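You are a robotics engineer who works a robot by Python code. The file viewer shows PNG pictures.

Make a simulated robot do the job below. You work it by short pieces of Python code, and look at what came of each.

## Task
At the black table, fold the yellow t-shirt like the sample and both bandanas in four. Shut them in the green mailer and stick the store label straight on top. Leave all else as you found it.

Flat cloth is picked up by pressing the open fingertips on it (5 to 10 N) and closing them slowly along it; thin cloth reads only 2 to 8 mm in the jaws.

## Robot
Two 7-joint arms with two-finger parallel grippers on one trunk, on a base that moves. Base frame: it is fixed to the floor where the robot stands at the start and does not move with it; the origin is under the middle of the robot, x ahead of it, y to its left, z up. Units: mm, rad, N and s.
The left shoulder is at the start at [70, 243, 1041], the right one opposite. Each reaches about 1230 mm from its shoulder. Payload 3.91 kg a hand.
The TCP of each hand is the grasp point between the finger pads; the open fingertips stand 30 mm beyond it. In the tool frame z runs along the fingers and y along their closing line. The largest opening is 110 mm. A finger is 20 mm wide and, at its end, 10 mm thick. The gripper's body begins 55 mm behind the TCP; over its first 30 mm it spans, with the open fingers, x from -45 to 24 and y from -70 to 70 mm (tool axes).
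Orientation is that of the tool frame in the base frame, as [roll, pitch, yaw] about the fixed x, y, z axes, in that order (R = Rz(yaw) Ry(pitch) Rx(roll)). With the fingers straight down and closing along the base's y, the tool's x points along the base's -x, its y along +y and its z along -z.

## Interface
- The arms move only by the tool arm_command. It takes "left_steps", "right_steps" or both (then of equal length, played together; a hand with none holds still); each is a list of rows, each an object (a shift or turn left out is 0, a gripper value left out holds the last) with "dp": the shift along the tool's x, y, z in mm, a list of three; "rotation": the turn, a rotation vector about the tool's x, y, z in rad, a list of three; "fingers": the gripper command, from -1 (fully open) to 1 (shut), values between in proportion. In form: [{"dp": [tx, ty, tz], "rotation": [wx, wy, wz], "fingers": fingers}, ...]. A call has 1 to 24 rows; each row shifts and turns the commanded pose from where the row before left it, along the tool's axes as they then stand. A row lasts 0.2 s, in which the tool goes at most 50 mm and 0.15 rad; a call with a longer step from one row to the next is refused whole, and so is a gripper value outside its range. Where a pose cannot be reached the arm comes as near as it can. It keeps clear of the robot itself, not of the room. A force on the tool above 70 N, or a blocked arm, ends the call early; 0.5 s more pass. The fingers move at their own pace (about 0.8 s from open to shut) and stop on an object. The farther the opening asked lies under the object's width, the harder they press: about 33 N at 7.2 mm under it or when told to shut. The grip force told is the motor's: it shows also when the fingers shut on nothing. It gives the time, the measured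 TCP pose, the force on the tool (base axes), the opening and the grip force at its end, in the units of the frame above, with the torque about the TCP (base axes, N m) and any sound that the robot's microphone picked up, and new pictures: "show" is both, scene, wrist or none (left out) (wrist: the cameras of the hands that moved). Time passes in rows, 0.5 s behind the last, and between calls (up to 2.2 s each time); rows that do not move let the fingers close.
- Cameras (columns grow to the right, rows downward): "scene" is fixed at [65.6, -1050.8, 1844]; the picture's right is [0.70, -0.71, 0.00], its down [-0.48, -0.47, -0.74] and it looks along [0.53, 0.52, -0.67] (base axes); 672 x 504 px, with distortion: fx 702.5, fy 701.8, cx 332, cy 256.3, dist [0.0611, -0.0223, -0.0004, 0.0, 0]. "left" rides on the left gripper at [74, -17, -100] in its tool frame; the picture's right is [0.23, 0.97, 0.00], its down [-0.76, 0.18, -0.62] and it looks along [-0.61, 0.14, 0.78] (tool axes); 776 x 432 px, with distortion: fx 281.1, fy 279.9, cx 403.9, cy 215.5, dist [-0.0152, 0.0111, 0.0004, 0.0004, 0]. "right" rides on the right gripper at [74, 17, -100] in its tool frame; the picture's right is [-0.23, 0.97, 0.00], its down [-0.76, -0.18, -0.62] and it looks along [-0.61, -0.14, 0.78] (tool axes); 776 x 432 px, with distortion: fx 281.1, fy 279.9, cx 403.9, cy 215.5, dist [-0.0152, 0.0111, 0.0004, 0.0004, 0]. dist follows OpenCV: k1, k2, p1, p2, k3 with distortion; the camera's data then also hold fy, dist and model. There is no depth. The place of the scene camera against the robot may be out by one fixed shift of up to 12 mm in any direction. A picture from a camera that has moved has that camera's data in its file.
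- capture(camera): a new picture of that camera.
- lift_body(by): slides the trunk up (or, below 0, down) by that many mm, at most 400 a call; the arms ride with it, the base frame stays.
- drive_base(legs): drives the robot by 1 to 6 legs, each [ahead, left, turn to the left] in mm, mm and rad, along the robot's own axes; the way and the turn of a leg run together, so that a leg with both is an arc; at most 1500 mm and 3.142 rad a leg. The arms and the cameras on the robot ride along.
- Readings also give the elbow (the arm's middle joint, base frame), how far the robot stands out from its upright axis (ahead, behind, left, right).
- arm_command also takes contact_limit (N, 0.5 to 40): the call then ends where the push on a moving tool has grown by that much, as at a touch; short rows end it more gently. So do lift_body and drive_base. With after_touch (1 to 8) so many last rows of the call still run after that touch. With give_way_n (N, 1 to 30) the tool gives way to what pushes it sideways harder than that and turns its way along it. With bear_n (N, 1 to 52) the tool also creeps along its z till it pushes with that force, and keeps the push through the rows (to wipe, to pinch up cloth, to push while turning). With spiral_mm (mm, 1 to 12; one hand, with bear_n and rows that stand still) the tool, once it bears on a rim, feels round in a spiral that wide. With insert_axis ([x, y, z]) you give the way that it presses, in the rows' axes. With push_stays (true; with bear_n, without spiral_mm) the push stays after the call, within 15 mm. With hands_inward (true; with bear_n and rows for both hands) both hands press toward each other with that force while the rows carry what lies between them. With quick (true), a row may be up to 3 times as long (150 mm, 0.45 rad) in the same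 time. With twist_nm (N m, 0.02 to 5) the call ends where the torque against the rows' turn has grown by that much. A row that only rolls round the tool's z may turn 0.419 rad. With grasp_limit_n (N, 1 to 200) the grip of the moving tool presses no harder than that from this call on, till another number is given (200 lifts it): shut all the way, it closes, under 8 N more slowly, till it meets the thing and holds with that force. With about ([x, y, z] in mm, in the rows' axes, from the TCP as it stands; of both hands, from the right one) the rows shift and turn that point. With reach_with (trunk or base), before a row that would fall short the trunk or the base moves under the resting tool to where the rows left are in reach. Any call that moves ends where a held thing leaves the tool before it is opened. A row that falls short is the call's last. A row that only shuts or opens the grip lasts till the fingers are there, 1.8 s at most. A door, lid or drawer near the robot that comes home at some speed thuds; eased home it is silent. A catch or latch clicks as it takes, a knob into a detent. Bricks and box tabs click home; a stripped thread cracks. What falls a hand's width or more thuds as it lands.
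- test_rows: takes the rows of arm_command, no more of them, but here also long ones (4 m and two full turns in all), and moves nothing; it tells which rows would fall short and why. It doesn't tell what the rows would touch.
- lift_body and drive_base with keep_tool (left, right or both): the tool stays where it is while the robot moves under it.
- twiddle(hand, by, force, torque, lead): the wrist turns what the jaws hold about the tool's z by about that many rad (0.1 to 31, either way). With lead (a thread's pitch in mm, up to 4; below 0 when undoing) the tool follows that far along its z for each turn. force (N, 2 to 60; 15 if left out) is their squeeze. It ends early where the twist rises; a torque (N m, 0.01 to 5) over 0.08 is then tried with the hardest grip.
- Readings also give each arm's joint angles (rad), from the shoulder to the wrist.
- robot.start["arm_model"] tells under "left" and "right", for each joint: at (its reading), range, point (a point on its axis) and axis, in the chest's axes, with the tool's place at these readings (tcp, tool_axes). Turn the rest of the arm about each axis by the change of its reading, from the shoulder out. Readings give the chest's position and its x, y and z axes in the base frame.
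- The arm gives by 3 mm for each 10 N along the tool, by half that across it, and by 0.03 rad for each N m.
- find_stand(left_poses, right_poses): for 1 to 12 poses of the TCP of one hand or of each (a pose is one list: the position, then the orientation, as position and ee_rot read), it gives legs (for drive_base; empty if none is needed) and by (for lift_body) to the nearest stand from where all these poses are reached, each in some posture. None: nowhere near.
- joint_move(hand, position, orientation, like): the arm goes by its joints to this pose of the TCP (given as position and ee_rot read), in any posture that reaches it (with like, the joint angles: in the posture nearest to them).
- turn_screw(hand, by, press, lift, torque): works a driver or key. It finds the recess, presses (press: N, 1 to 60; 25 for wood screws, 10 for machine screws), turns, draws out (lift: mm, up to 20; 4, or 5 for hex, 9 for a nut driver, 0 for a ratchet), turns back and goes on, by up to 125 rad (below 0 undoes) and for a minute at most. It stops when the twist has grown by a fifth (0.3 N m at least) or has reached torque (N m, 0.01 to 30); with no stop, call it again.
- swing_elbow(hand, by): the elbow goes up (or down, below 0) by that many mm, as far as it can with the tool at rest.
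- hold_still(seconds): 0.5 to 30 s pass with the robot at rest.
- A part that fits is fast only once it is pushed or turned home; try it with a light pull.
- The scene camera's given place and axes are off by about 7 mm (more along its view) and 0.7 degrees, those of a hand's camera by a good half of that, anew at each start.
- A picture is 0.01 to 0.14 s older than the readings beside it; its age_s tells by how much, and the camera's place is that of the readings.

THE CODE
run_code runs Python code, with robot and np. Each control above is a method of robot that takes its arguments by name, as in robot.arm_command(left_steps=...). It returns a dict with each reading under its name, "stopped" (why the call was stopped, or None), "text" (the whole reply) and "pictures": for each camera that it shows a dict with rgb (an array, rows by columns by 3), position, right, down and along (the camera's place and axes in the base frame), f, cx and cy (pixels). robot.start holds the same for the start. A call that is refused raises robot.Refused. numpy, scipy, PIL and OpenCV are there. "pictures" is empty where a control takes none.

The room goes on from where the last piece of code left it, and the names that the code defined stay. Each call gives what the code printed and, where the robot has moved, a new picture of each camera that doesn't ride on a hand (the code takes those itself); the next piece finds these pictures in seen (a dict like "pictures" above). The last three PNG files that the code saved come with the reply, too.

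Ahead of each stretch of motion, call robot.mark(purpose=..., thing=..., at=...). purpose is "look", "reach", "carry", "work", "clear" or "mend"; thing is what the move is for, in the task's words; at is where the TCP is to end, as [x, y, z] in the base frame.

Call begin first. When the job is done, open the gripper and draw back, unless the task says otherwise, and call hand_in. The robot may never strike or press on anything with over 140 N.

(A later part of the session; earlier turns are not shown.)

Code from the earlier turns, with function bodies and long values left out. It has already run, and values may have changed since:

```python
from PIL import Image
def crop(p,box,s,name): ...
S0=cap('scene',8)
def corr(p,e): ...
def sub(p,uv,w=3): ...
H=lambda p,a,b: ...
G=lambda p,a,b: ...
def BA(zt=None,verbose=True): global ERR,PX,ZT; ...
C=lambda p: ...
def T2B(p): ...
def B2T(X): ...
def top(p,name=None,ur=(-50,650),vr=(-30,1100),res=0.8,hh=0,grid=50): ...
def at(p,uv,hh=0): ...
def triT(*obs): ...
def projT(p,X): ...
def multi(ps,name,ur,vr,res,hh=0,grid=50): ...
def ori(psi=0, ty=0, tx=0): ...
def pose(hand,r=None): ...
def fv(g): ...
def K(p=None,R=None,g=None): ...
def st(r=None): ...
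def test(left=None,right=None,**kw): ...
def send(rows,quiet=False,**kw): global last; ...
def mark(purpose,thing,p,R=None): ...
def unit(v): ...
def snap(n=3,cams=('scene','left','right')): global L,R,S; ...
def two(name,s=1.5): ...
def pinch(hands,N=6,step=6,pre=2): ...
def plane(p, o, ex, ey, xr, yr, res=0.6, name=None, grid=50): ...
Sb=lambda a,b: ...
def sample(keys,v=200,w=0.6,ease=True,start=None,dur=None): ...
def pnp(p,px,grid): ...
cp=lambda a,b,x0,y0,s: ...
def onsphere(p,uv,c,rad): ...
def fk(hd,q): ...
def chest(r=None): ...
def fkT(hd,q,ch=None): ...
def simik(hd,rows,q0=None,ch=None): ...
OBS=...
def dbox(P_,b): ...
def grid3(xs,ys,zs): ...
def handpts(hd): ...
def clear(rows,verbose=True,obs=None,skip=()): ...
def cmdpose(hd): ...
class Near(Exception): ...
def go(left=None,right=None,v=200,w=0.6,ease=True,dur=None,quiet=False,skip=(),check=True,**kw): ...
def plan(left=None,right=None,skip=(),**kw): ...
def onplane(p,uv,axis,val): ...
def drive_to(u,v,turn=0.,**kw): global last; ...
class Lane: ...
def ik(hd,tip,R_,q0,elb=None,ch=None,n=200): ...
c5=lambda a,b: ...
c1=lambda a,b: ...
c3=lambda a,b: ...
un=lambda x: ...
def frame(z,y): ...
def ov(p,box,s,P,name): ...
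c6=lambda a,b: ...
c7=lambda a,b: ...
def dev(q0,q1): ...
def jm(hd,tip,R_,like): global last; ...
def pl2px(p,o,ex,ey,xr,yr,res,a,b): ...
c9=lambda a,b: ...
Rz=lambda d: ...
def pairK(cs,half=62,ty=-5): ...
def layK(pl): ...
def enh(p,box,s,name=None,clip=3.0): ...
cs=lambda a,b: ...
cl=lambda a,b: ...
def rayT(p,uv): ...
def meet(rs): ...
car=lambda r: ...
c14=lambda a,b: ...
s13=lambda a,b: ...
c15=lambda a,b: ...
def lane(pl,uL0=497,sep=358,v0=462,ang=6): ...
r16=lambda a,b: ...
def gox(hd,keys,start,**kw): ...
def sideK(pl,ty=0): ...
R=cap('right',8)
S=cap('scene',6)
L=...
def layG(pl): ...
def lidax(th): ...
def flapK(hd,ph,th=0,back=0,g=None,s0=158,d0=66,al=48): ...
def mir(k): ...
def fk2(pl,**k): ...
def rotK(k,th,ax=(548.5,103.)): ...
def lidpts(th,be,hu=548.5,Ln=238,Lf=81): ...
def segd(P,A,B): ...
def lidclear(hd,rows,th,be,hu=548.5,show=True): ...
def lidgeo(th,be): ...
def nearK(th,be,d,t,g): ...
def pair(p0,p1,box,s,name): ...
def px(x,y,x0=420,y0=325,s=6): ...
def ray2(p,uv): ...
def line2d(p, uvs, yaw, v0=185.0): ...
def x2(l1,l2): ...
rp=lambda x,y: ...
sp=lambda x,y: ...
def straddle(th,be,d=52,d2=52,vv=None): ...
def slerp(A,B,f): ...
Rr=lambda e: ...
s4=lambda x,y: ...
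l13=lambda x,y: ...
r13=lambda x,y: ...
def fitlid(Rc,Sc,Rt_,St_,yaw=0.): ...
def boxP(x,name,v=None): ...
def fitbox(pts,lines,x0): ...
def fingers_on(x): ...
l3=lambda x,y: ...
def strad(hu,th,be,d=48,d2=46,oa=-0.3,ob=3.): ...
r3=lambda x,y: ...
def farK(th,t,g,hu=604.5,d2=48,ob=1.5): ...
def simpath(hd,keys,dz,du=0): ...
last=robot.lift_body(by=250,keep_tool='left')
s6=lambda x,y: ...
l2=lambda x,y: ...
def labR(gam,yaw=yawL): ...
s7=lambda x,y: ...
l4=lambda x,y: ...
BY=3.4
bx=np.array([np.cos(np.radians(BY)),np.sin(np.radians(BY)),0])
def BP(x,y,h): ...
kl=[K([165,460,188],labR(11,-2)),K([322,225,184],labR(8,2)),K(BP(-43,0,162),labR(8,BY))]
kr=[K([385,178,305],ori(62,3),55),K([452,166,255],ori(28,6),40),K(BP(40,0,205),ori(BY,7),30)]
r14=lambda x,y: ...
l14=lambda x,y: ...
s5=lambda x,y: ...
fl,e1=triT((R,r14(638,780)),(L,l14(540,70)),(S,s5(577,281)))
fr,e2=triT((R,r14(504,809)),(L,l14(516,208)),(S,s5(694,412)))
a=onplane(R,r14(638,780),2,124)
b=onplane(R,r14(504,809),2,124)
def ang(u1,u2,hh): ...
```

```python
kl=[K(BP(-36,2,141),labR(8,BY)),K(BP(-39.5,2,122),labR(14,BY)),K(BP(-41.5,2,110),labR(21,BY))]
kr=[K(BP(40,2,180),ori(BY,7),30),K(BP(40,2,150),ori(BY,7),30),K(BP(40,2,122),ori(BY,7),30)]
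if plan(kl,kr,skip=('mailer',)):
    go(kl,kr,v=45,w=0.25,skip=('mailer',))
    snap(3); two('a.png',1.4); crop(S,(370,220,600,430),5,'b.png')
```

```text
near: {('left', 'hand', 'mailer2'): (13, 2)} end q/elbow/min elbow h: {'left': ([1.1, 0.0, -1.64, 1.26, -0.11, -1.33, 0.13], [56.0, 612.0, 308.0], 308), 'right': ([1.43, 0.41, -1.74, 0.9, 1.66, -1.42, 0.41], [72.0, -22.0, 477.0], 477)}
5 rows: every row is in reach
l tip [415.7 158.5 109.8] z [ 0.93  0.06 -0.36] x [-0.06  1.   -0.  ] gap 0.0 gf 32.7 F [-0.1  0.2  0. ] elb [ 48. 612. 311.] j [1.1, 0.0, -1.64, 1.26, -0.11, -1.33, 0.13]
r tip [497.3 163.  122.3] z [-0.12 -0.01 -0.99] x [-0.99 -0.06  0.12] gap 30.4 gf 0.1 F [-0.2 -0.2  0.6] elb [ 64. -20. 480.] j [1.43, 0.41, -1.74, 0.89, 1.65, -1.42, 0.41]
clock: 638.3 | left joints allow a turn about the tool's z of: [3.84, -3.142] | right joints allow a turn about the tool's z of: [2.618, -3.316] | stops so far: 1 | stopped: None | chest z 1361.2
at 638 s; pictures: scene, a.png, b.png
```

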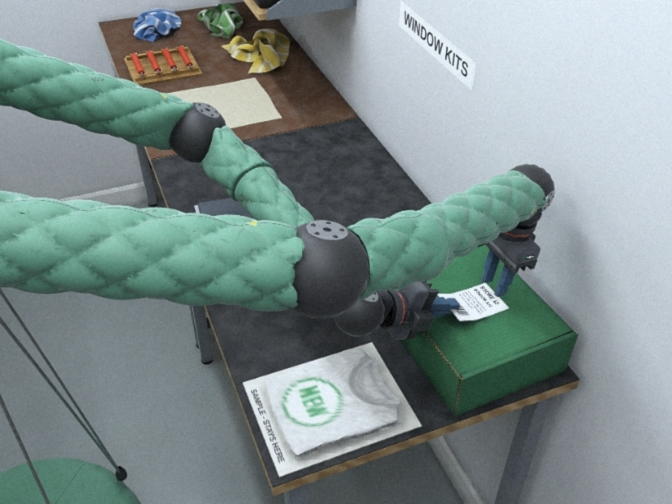

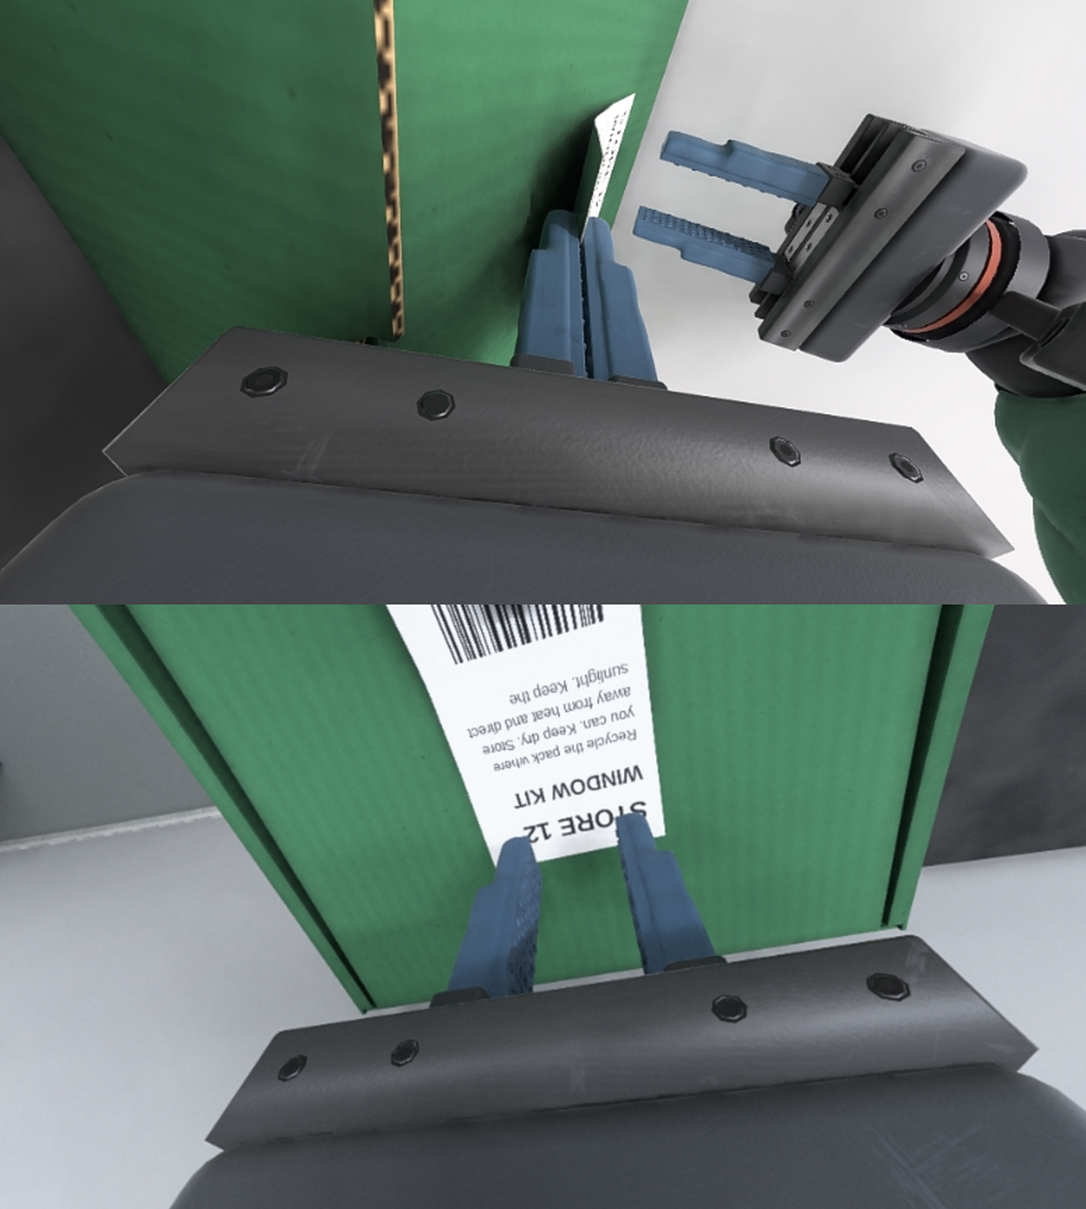

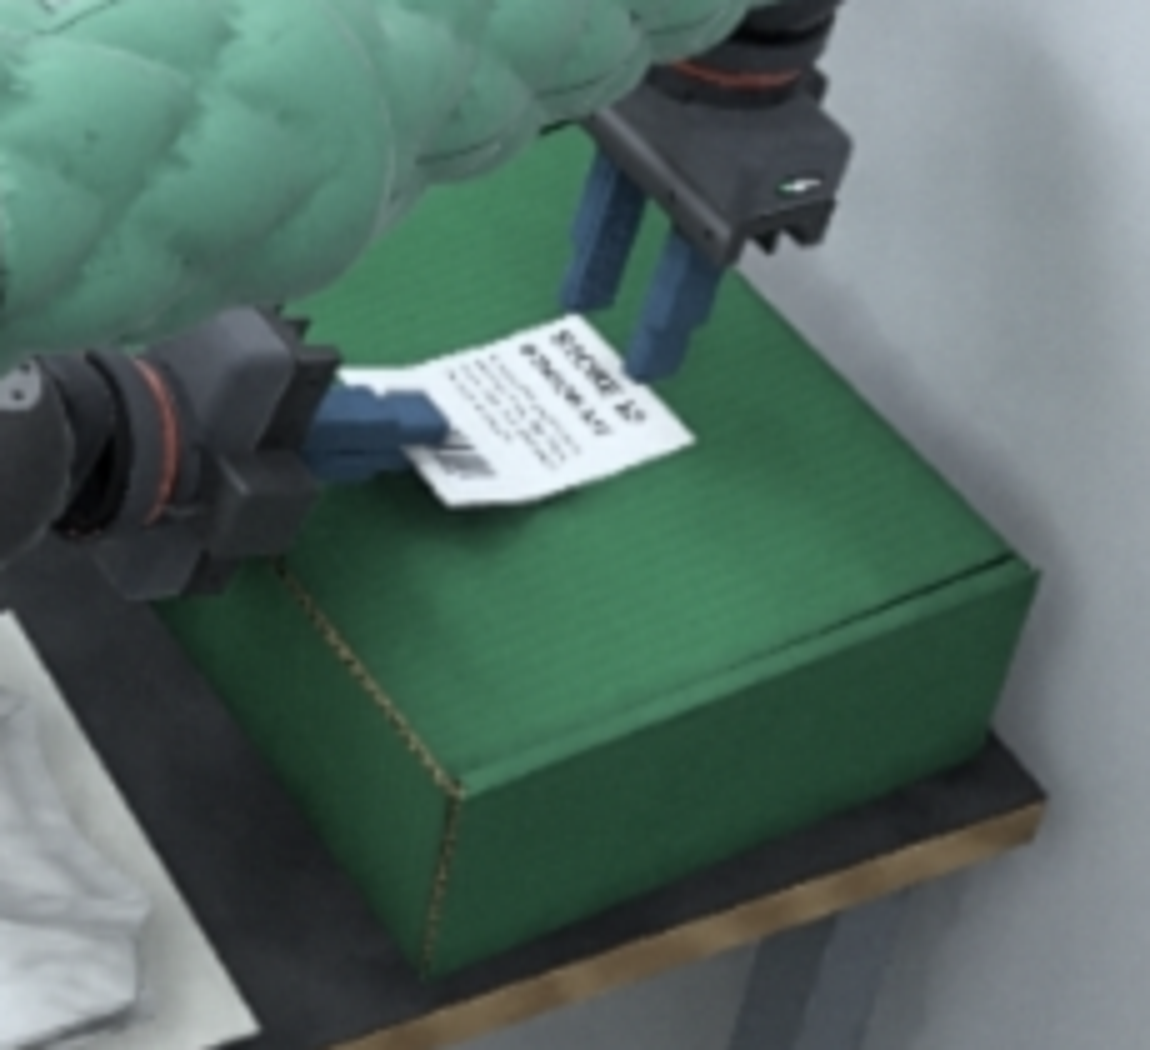

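```python
mark('work','store label',BP(32,2,99),ori(BY,0))
go(right=[K(BP(32,2,103),ori(BY,0),30)],v=40,w=0.3,skip=('mailer',),quiet=True)
send({'right':[{'fingers':fv(30)}]*6},bear_n=8,push_stays=True)
print(last['text'].split('\n')[-2:])
snap(3); two('a.png',1.4)
```

```text
l tip [415.8 158.8 110. ] z [ 0.93  0.06 -0.36] x [-0.06  1.   -0.  ] gap 0.0 gf 33.1 F [0.3 1.2 0. ] elb [ 48. 612. 311.] j [1.1, 0.0, -1.64, 1.25, -0.11, -1.33, 0.13]
r tip [489.6 162.8  99. ] z [-0.  0. -1.] x [-1.   -0.06  0.  ] gap 30.4 gf 0.1 F [-3.9  1.   8.3] elb [ 49. -51. 471.] j [1.41, 0.48, -1.74, 1.02, 1.57, -1.28, 0.49]
clock: 641.1 | right joints allow a turn about the tool's z of: [2.443, -3.316] | stops so far: 1 | stopped: None | chest z 1361.2
['chest axes: [[0.9175, -0.3976, -0.0105], [0.3976, 0.9176, 0.0026], [0.0086, -0.0066, 0.9999]]', 'stops so far: 1']
at 641 s; pictures: scene, a.png
```

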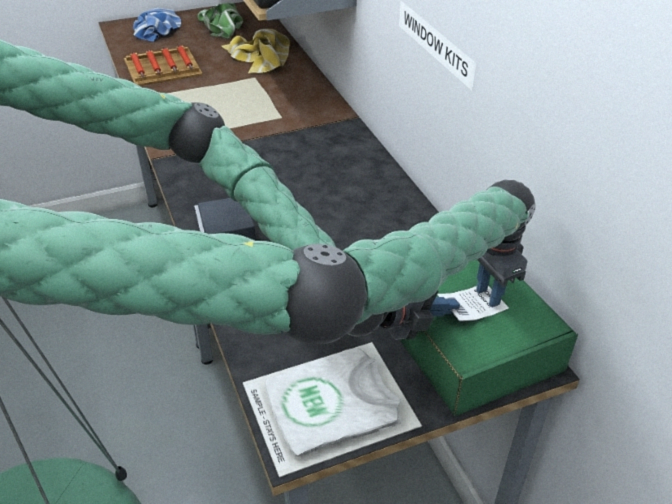

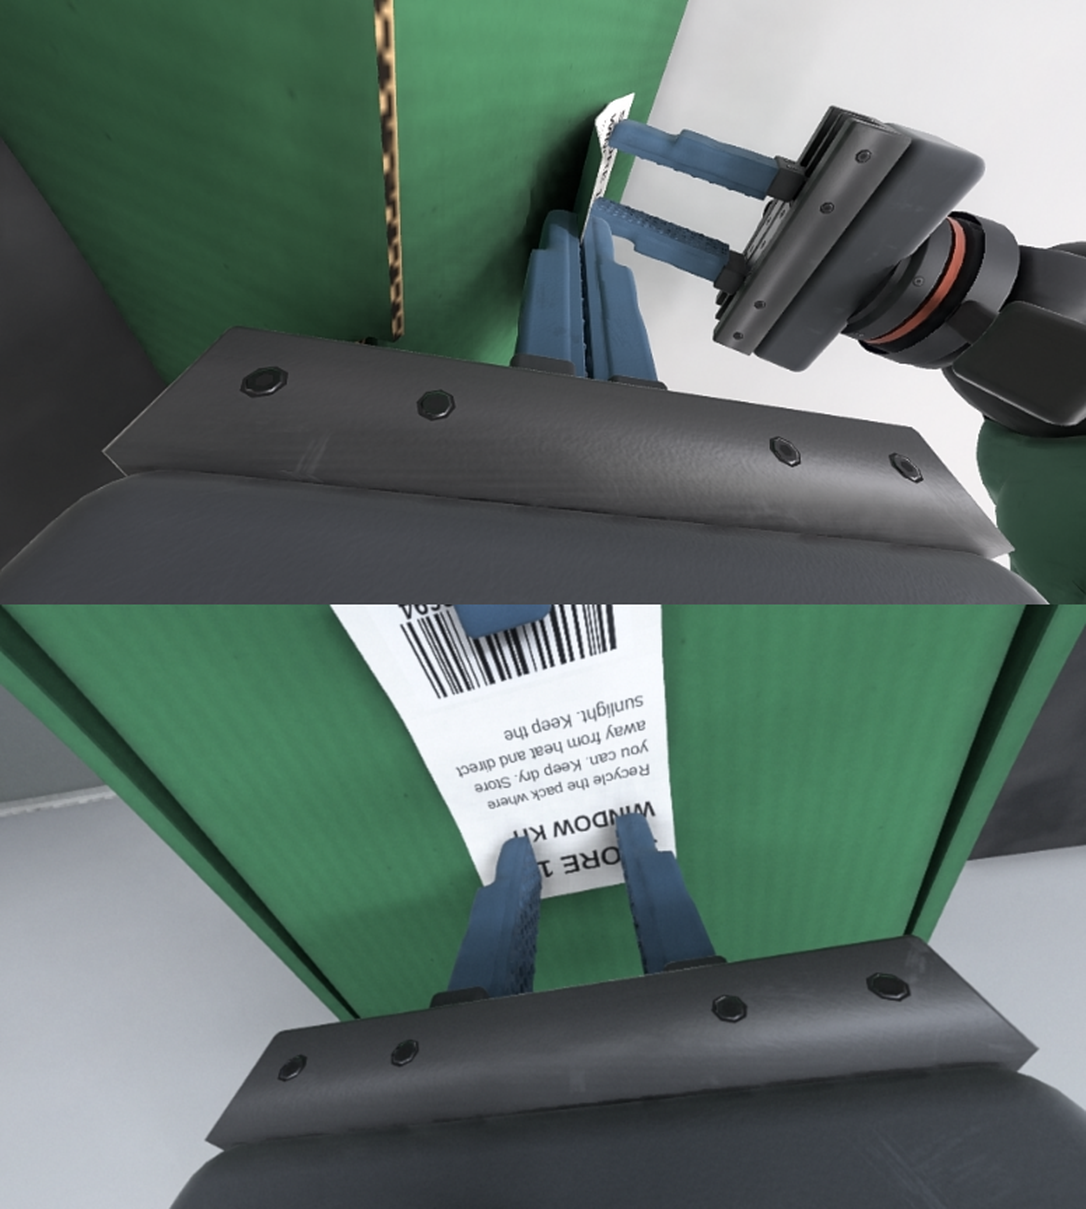

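```python
p,R_=pose('left'); up=R_[:,1]*np.sign(R_[2,1]); z=R_[:,2]
mark('clear','store label',np.array([215,350,215.]),labR(15,BY))
kl=[K(p+5*up,R_,14),K(p+5*up-20*bx+[0,0,3],R_,14),K(p+5*up-52*bx+[0,0,16],R_,16)]
go(kl,v=45,skip=('mailer',),dur=[0.6,0,0])
snap(3); two('a.png',1.4)
```

```text
l tip [365.4 156.3 130.8] z [ 0.93  0.06 -0.36] x [-0.06  1.   -0.  ] gap 14.1 gf 0.0 F [0.2 0.8 0.1] elb [ 48. 629. 309.] j [1.1, 0.03, -1.64, 1.4, -0.11, -1.44, 0.12]
r tip [489.8 162.7  99. ] z [-0.  0. -1.] x [-1.   -0.06  0.  ] gap 30.4 gf 0.0 F [-2.8  1.   7.5] elb [ 49. -51. 471.] j [1.41, 0.48, -1.74, 1.02, 1.57, -1.28, 0.49]
clock: 643.8 | left joints allow a turn about the tool's z of: [3.84, -2.967] | stops so far: 1 | stopped: None | chest z 1360.5
at 644 s; pictures: scene, a.png
```

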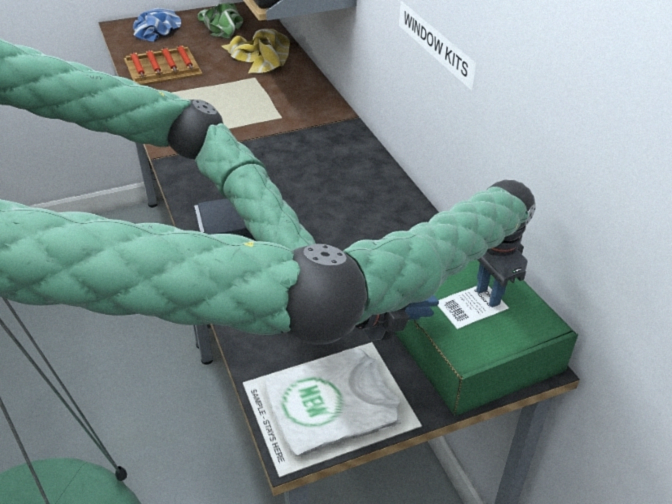

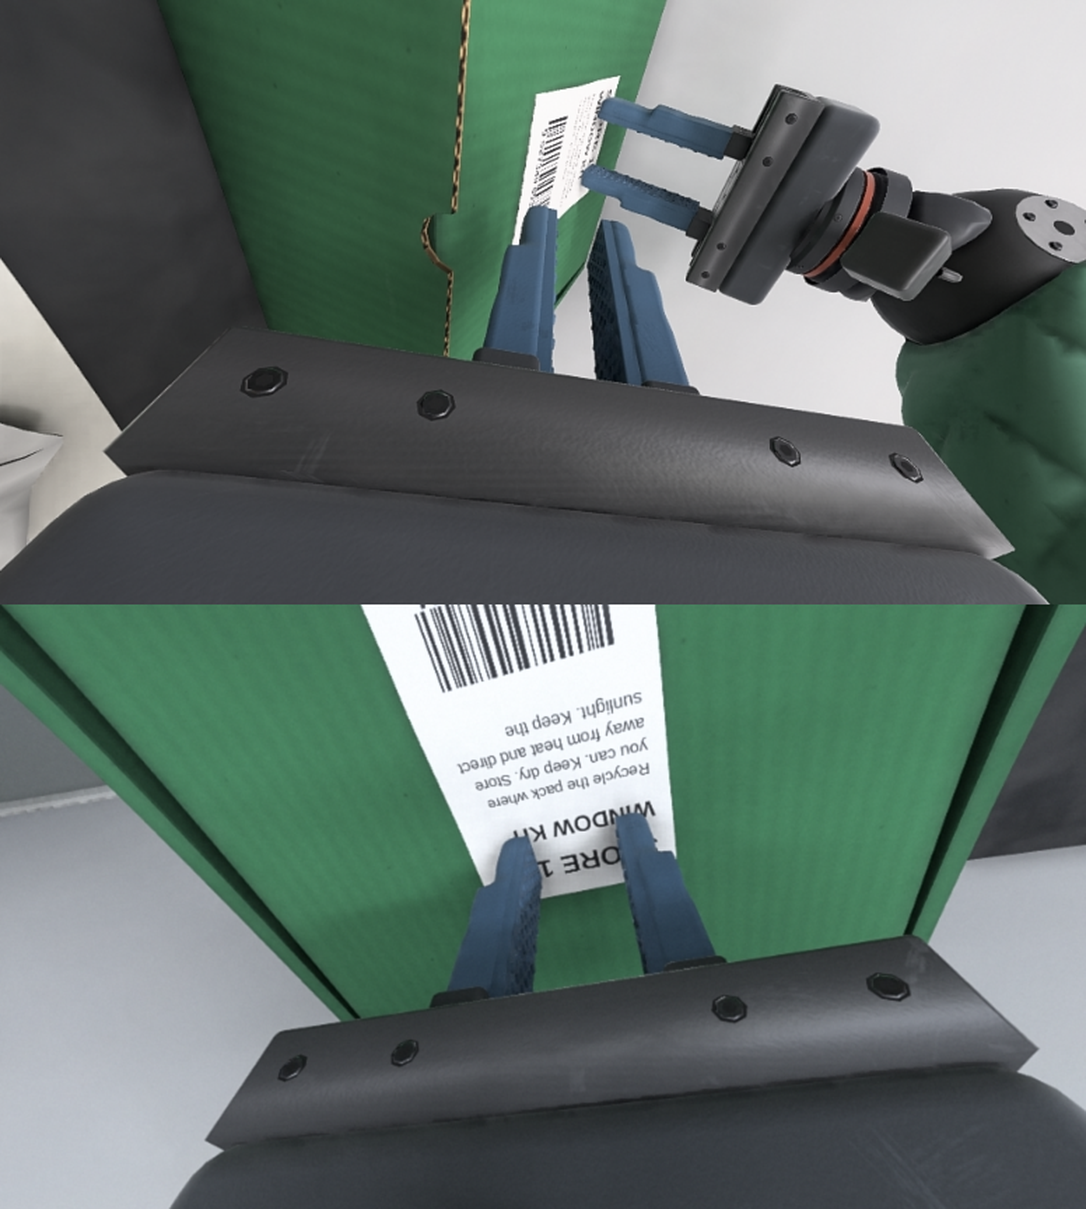

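```python
kl=[K([325,185,152],labR(20,BY),35),K([275,255,182],labR(18,0),60),K([235,330,205],labR(16,-4),85)]
kr=[K(BP(31,2,108),ori(BY,0),30),K(BP(8,2,109),ori(BY,0),30),K(BP(-6,2,101.5),ori(BY,0),30)]
mark('work','store label',BP(-6,2,97.5),ori(BY,0))
if plan(kl,kr,skip=('mailer',)):
    go(kl,kr,v=150,skip=('mailer',),quiet=True)
    send({'right':[{'fingers':fv(30)}]*6},bear_n=9)
    mark('work','store label',BP(-45,2,96),ori(BY,0))
    go(right=[K(BP(-9,2,106),ori(BY,0),30),K(BP(-36,2,106),ori(BY,0),30),K(BP(-45,2,100),ori(BY,0),30)],v=60,skip=('mailer',),quiet=True)
    send({'right':[{'fingers':fv(30)}]*6},bear_n=9)
    snap(3); two('a.png',1.4)
```

```text
near: {} end q/elbow/min elbow h: {'left': ([1.14, 0.43, -1.71, 2.03, -0.23, -1.57, 0.11], [33.0, 843.0, 339.0], 307), 'right': ([1.42, 0.55, -1.76, 1.18, 1.54, -1.27, 0.57], [39.0, -90.0, 476.0], 471)}
7 rows: every row is in reach
l tip [234.6 329.3 205.1] z [ 0.96 -0.06 -0.27] x [ 0.06  1.   -0.  ] gap 85.3 gf 0.1 F [0.3 1.2 0.3] elb [ 28. 840. 340.] j [1.14, 0.43, -1.71, 2.03, -0.23, -1.57, 0.11]
r tip [451.2 160.6  97.3] z [ 0.01 -0.   -1.  ] x [-1.   -0.06 -0.  ] gap 30.3 gf 0.0 F [-4.3 -0.1  9.6] elb [ 31. -88. 473.] j [1.4, 0.55, -1.74, 1.18, 1.53, -1.27, 0.57]
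clock: 647.3 | right joints allow a turn about the tool's z of: [2.443, -3.491] | stops so far: 1 | stopped: None | chest z 1361.1
l tip [234.8 329.6 205.1] z [ 0.96 -0.06 -0.27] x [ 0.06  1.   -0.  ] gap 85.3 gf 0.0 F [0.1 0.8 0.1] elb [ 28. 840. 340.] j [1.14, 0.43, -1.71, 2.03, -0.23, -1.57, 0.11]
r tip [412.9 157.6  95.8] z [ 0.01 -0.   -1.  ] x [-1.   -0.07 -0.01] gap 30.4 gf 0.0 F [-0.1 -1.   8.2] elb [  12. -120.  473.] j [1.4, 0.62, -1.74, 1.31, 1.49, -1.26, 0.64]
clock: 650.3 | right joints allow a turn about the tool's z of: [2.443, -3.491] | stops so far: 1 | stopped: None | chest z 1361.2
at 650 s; pictures: scene, a.png
```

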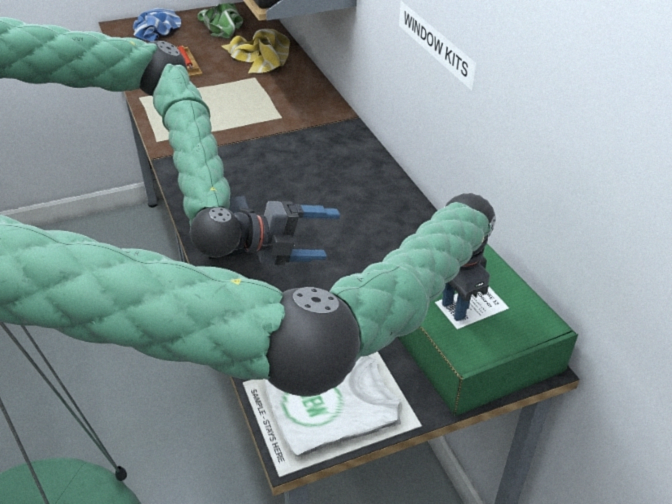

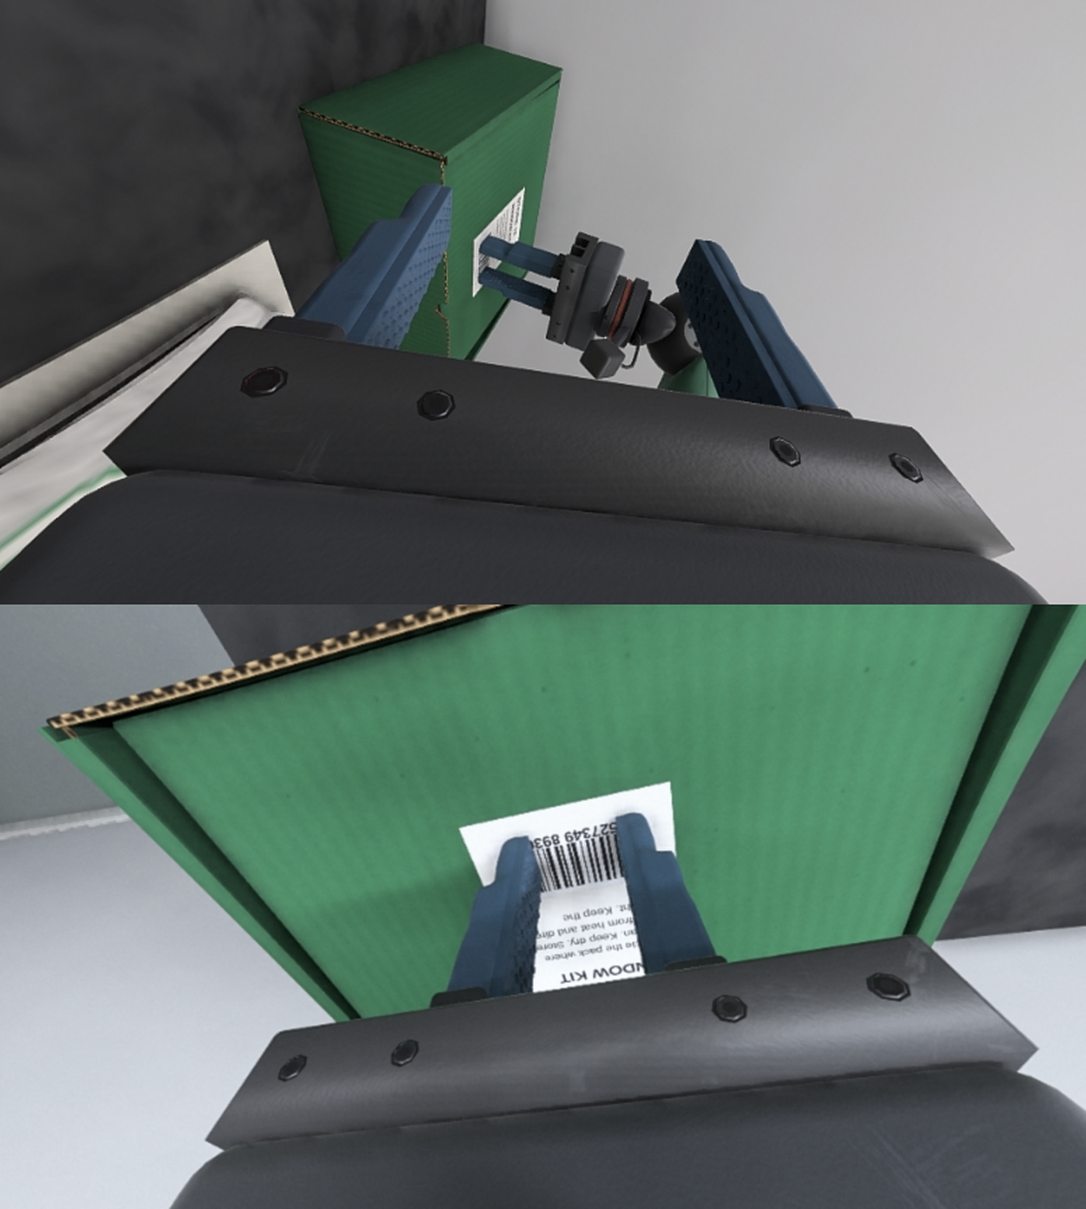

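```python
kr=[K(BP(-45,2,125),ori(BY,0),32),K([385,135,205],ori(BY,0),65),K([335,110,270],ori(BY,0),95)]
mark('clear','green mailer',np.array([335,110,270.]),ori(BY,0))
if plan(right=kr,skip=('mailer',)):
    go(right=kr,v=130,skip=('mailer',))
```

```text
near: {} end q/elbow/min elbow h: {'right': ([1.58, 0.84, -1.69, 1.64, 1.56, -1.45, 0.73], [-48.0, -212.0, 557.0], 478)}
7 rows: every row is in reach
l tip [235.4 329.8 204.6] z [ 0.96 -0.06 -0.28] x [ 0.06  1.   -0.  ] gap 85.3 gf 0.0 F [0.3 1.  0.2] elb [ 28. 841. 341.] j [1.14, 0.43, -1.71, 2.03, -0.23, -1.57, 0.11]
r tip [336.2 110.2 266.7] z [-0.01 -0.   -1.  ] x [-1.   -0.06  0.01] gap 95.2 gf 0.0 F [-0.3  0.2  0.4] elb [ -52. -211.  556.] j [1.58, 0.84, -1.69, 1.63, 1.56, -1.45, 0.73]
clock: 652.7 | right joints allow a turn about the tool's z of: [2.269, -3.665] | stops so far: 1 | stopped: None | chest z 1361.8
at 653 s; pictures: scene
```

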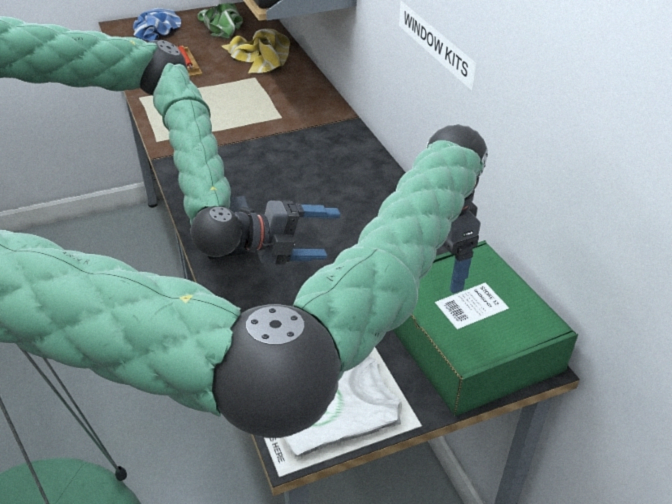

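```python
snap(6); two('a.png',1.3)
top(R,'b.png',(300,620),(-20,340),0.36,98,50)
Image.fromarray(np.vstack([S0['rgb'],S['rgb']])).resize((1008,1512),Image.LANCZOS).save('c.png')
```

```text
at 653 s; pictures: a.png, b.png, c.png
```

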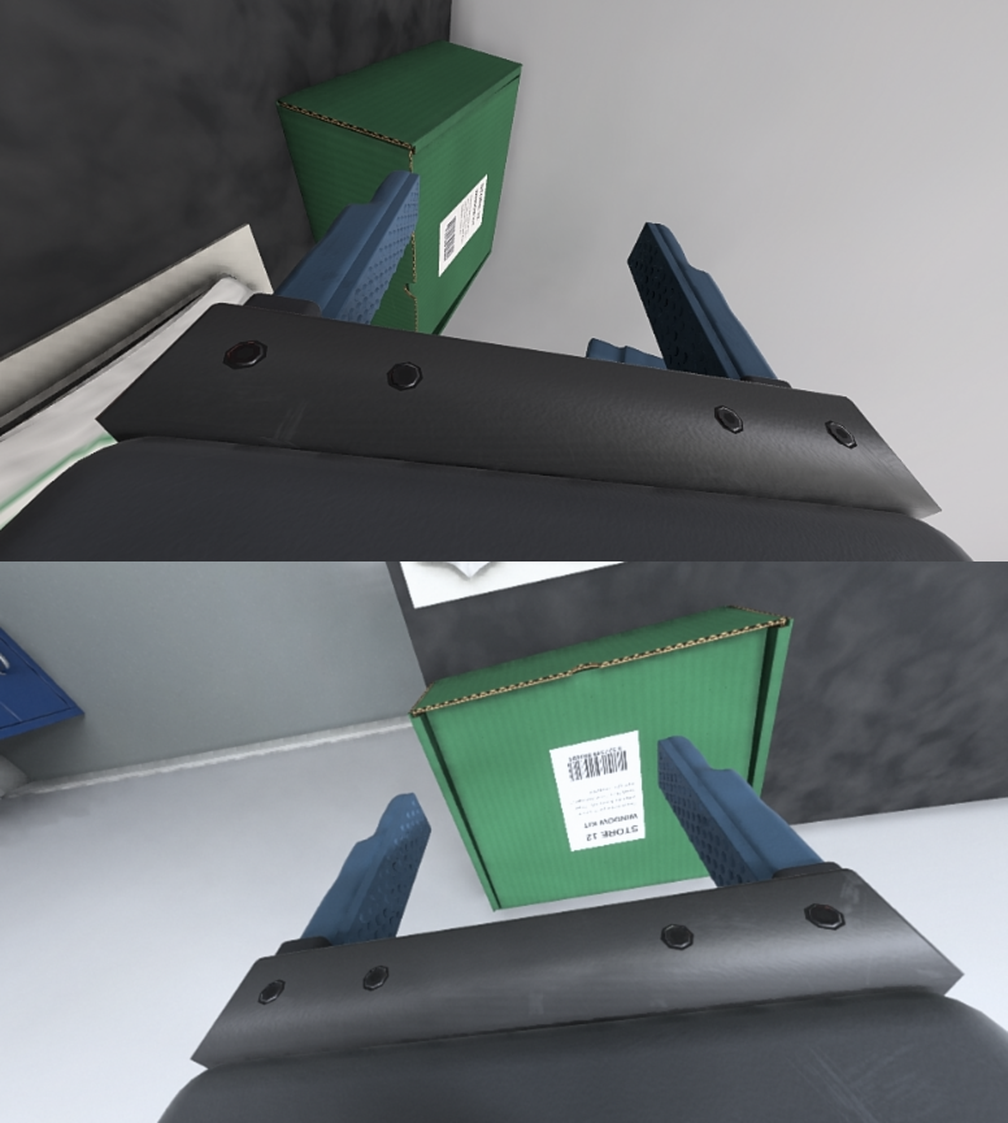

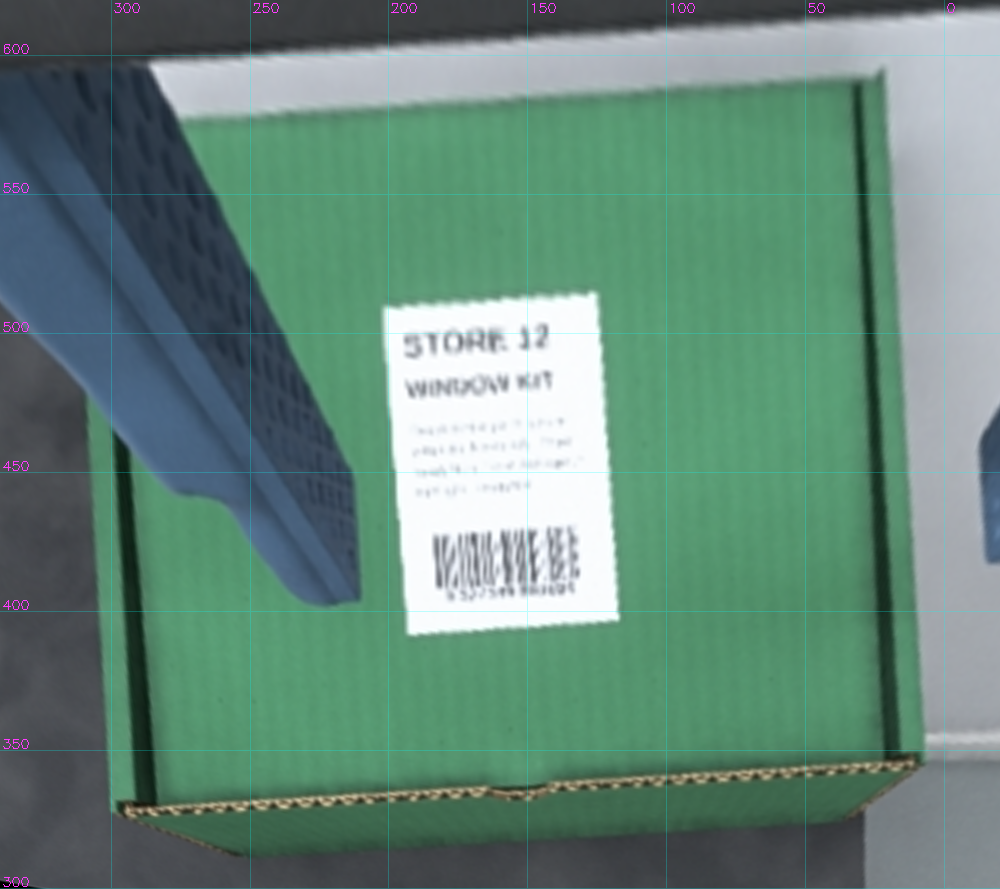

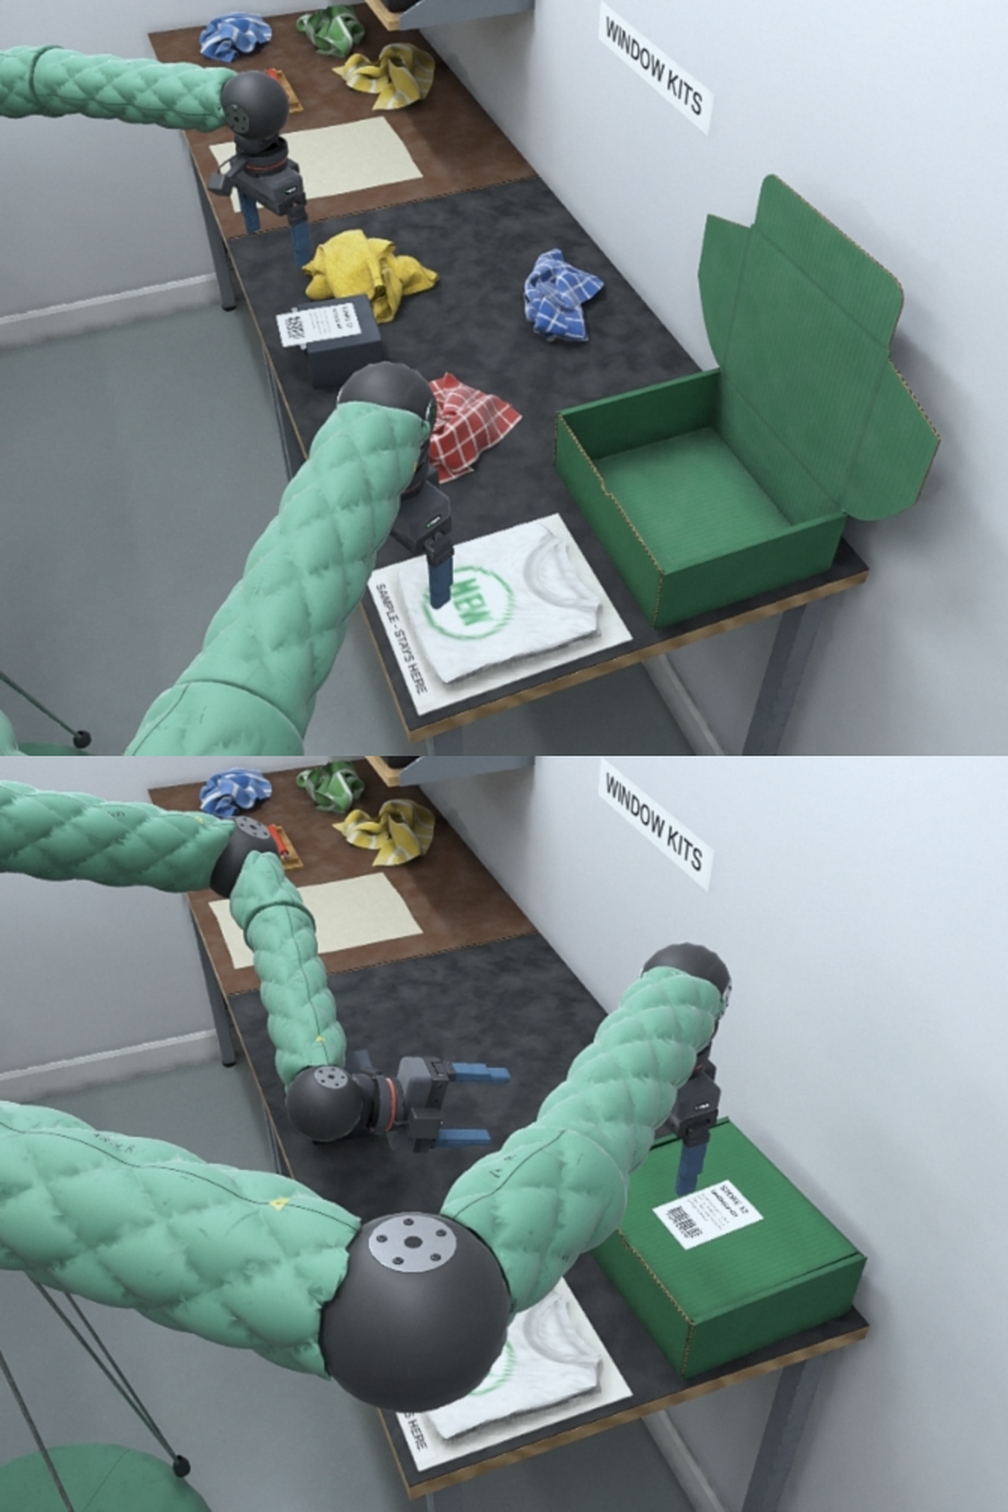

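Request:
hand_in()

```text
Handed in.
```

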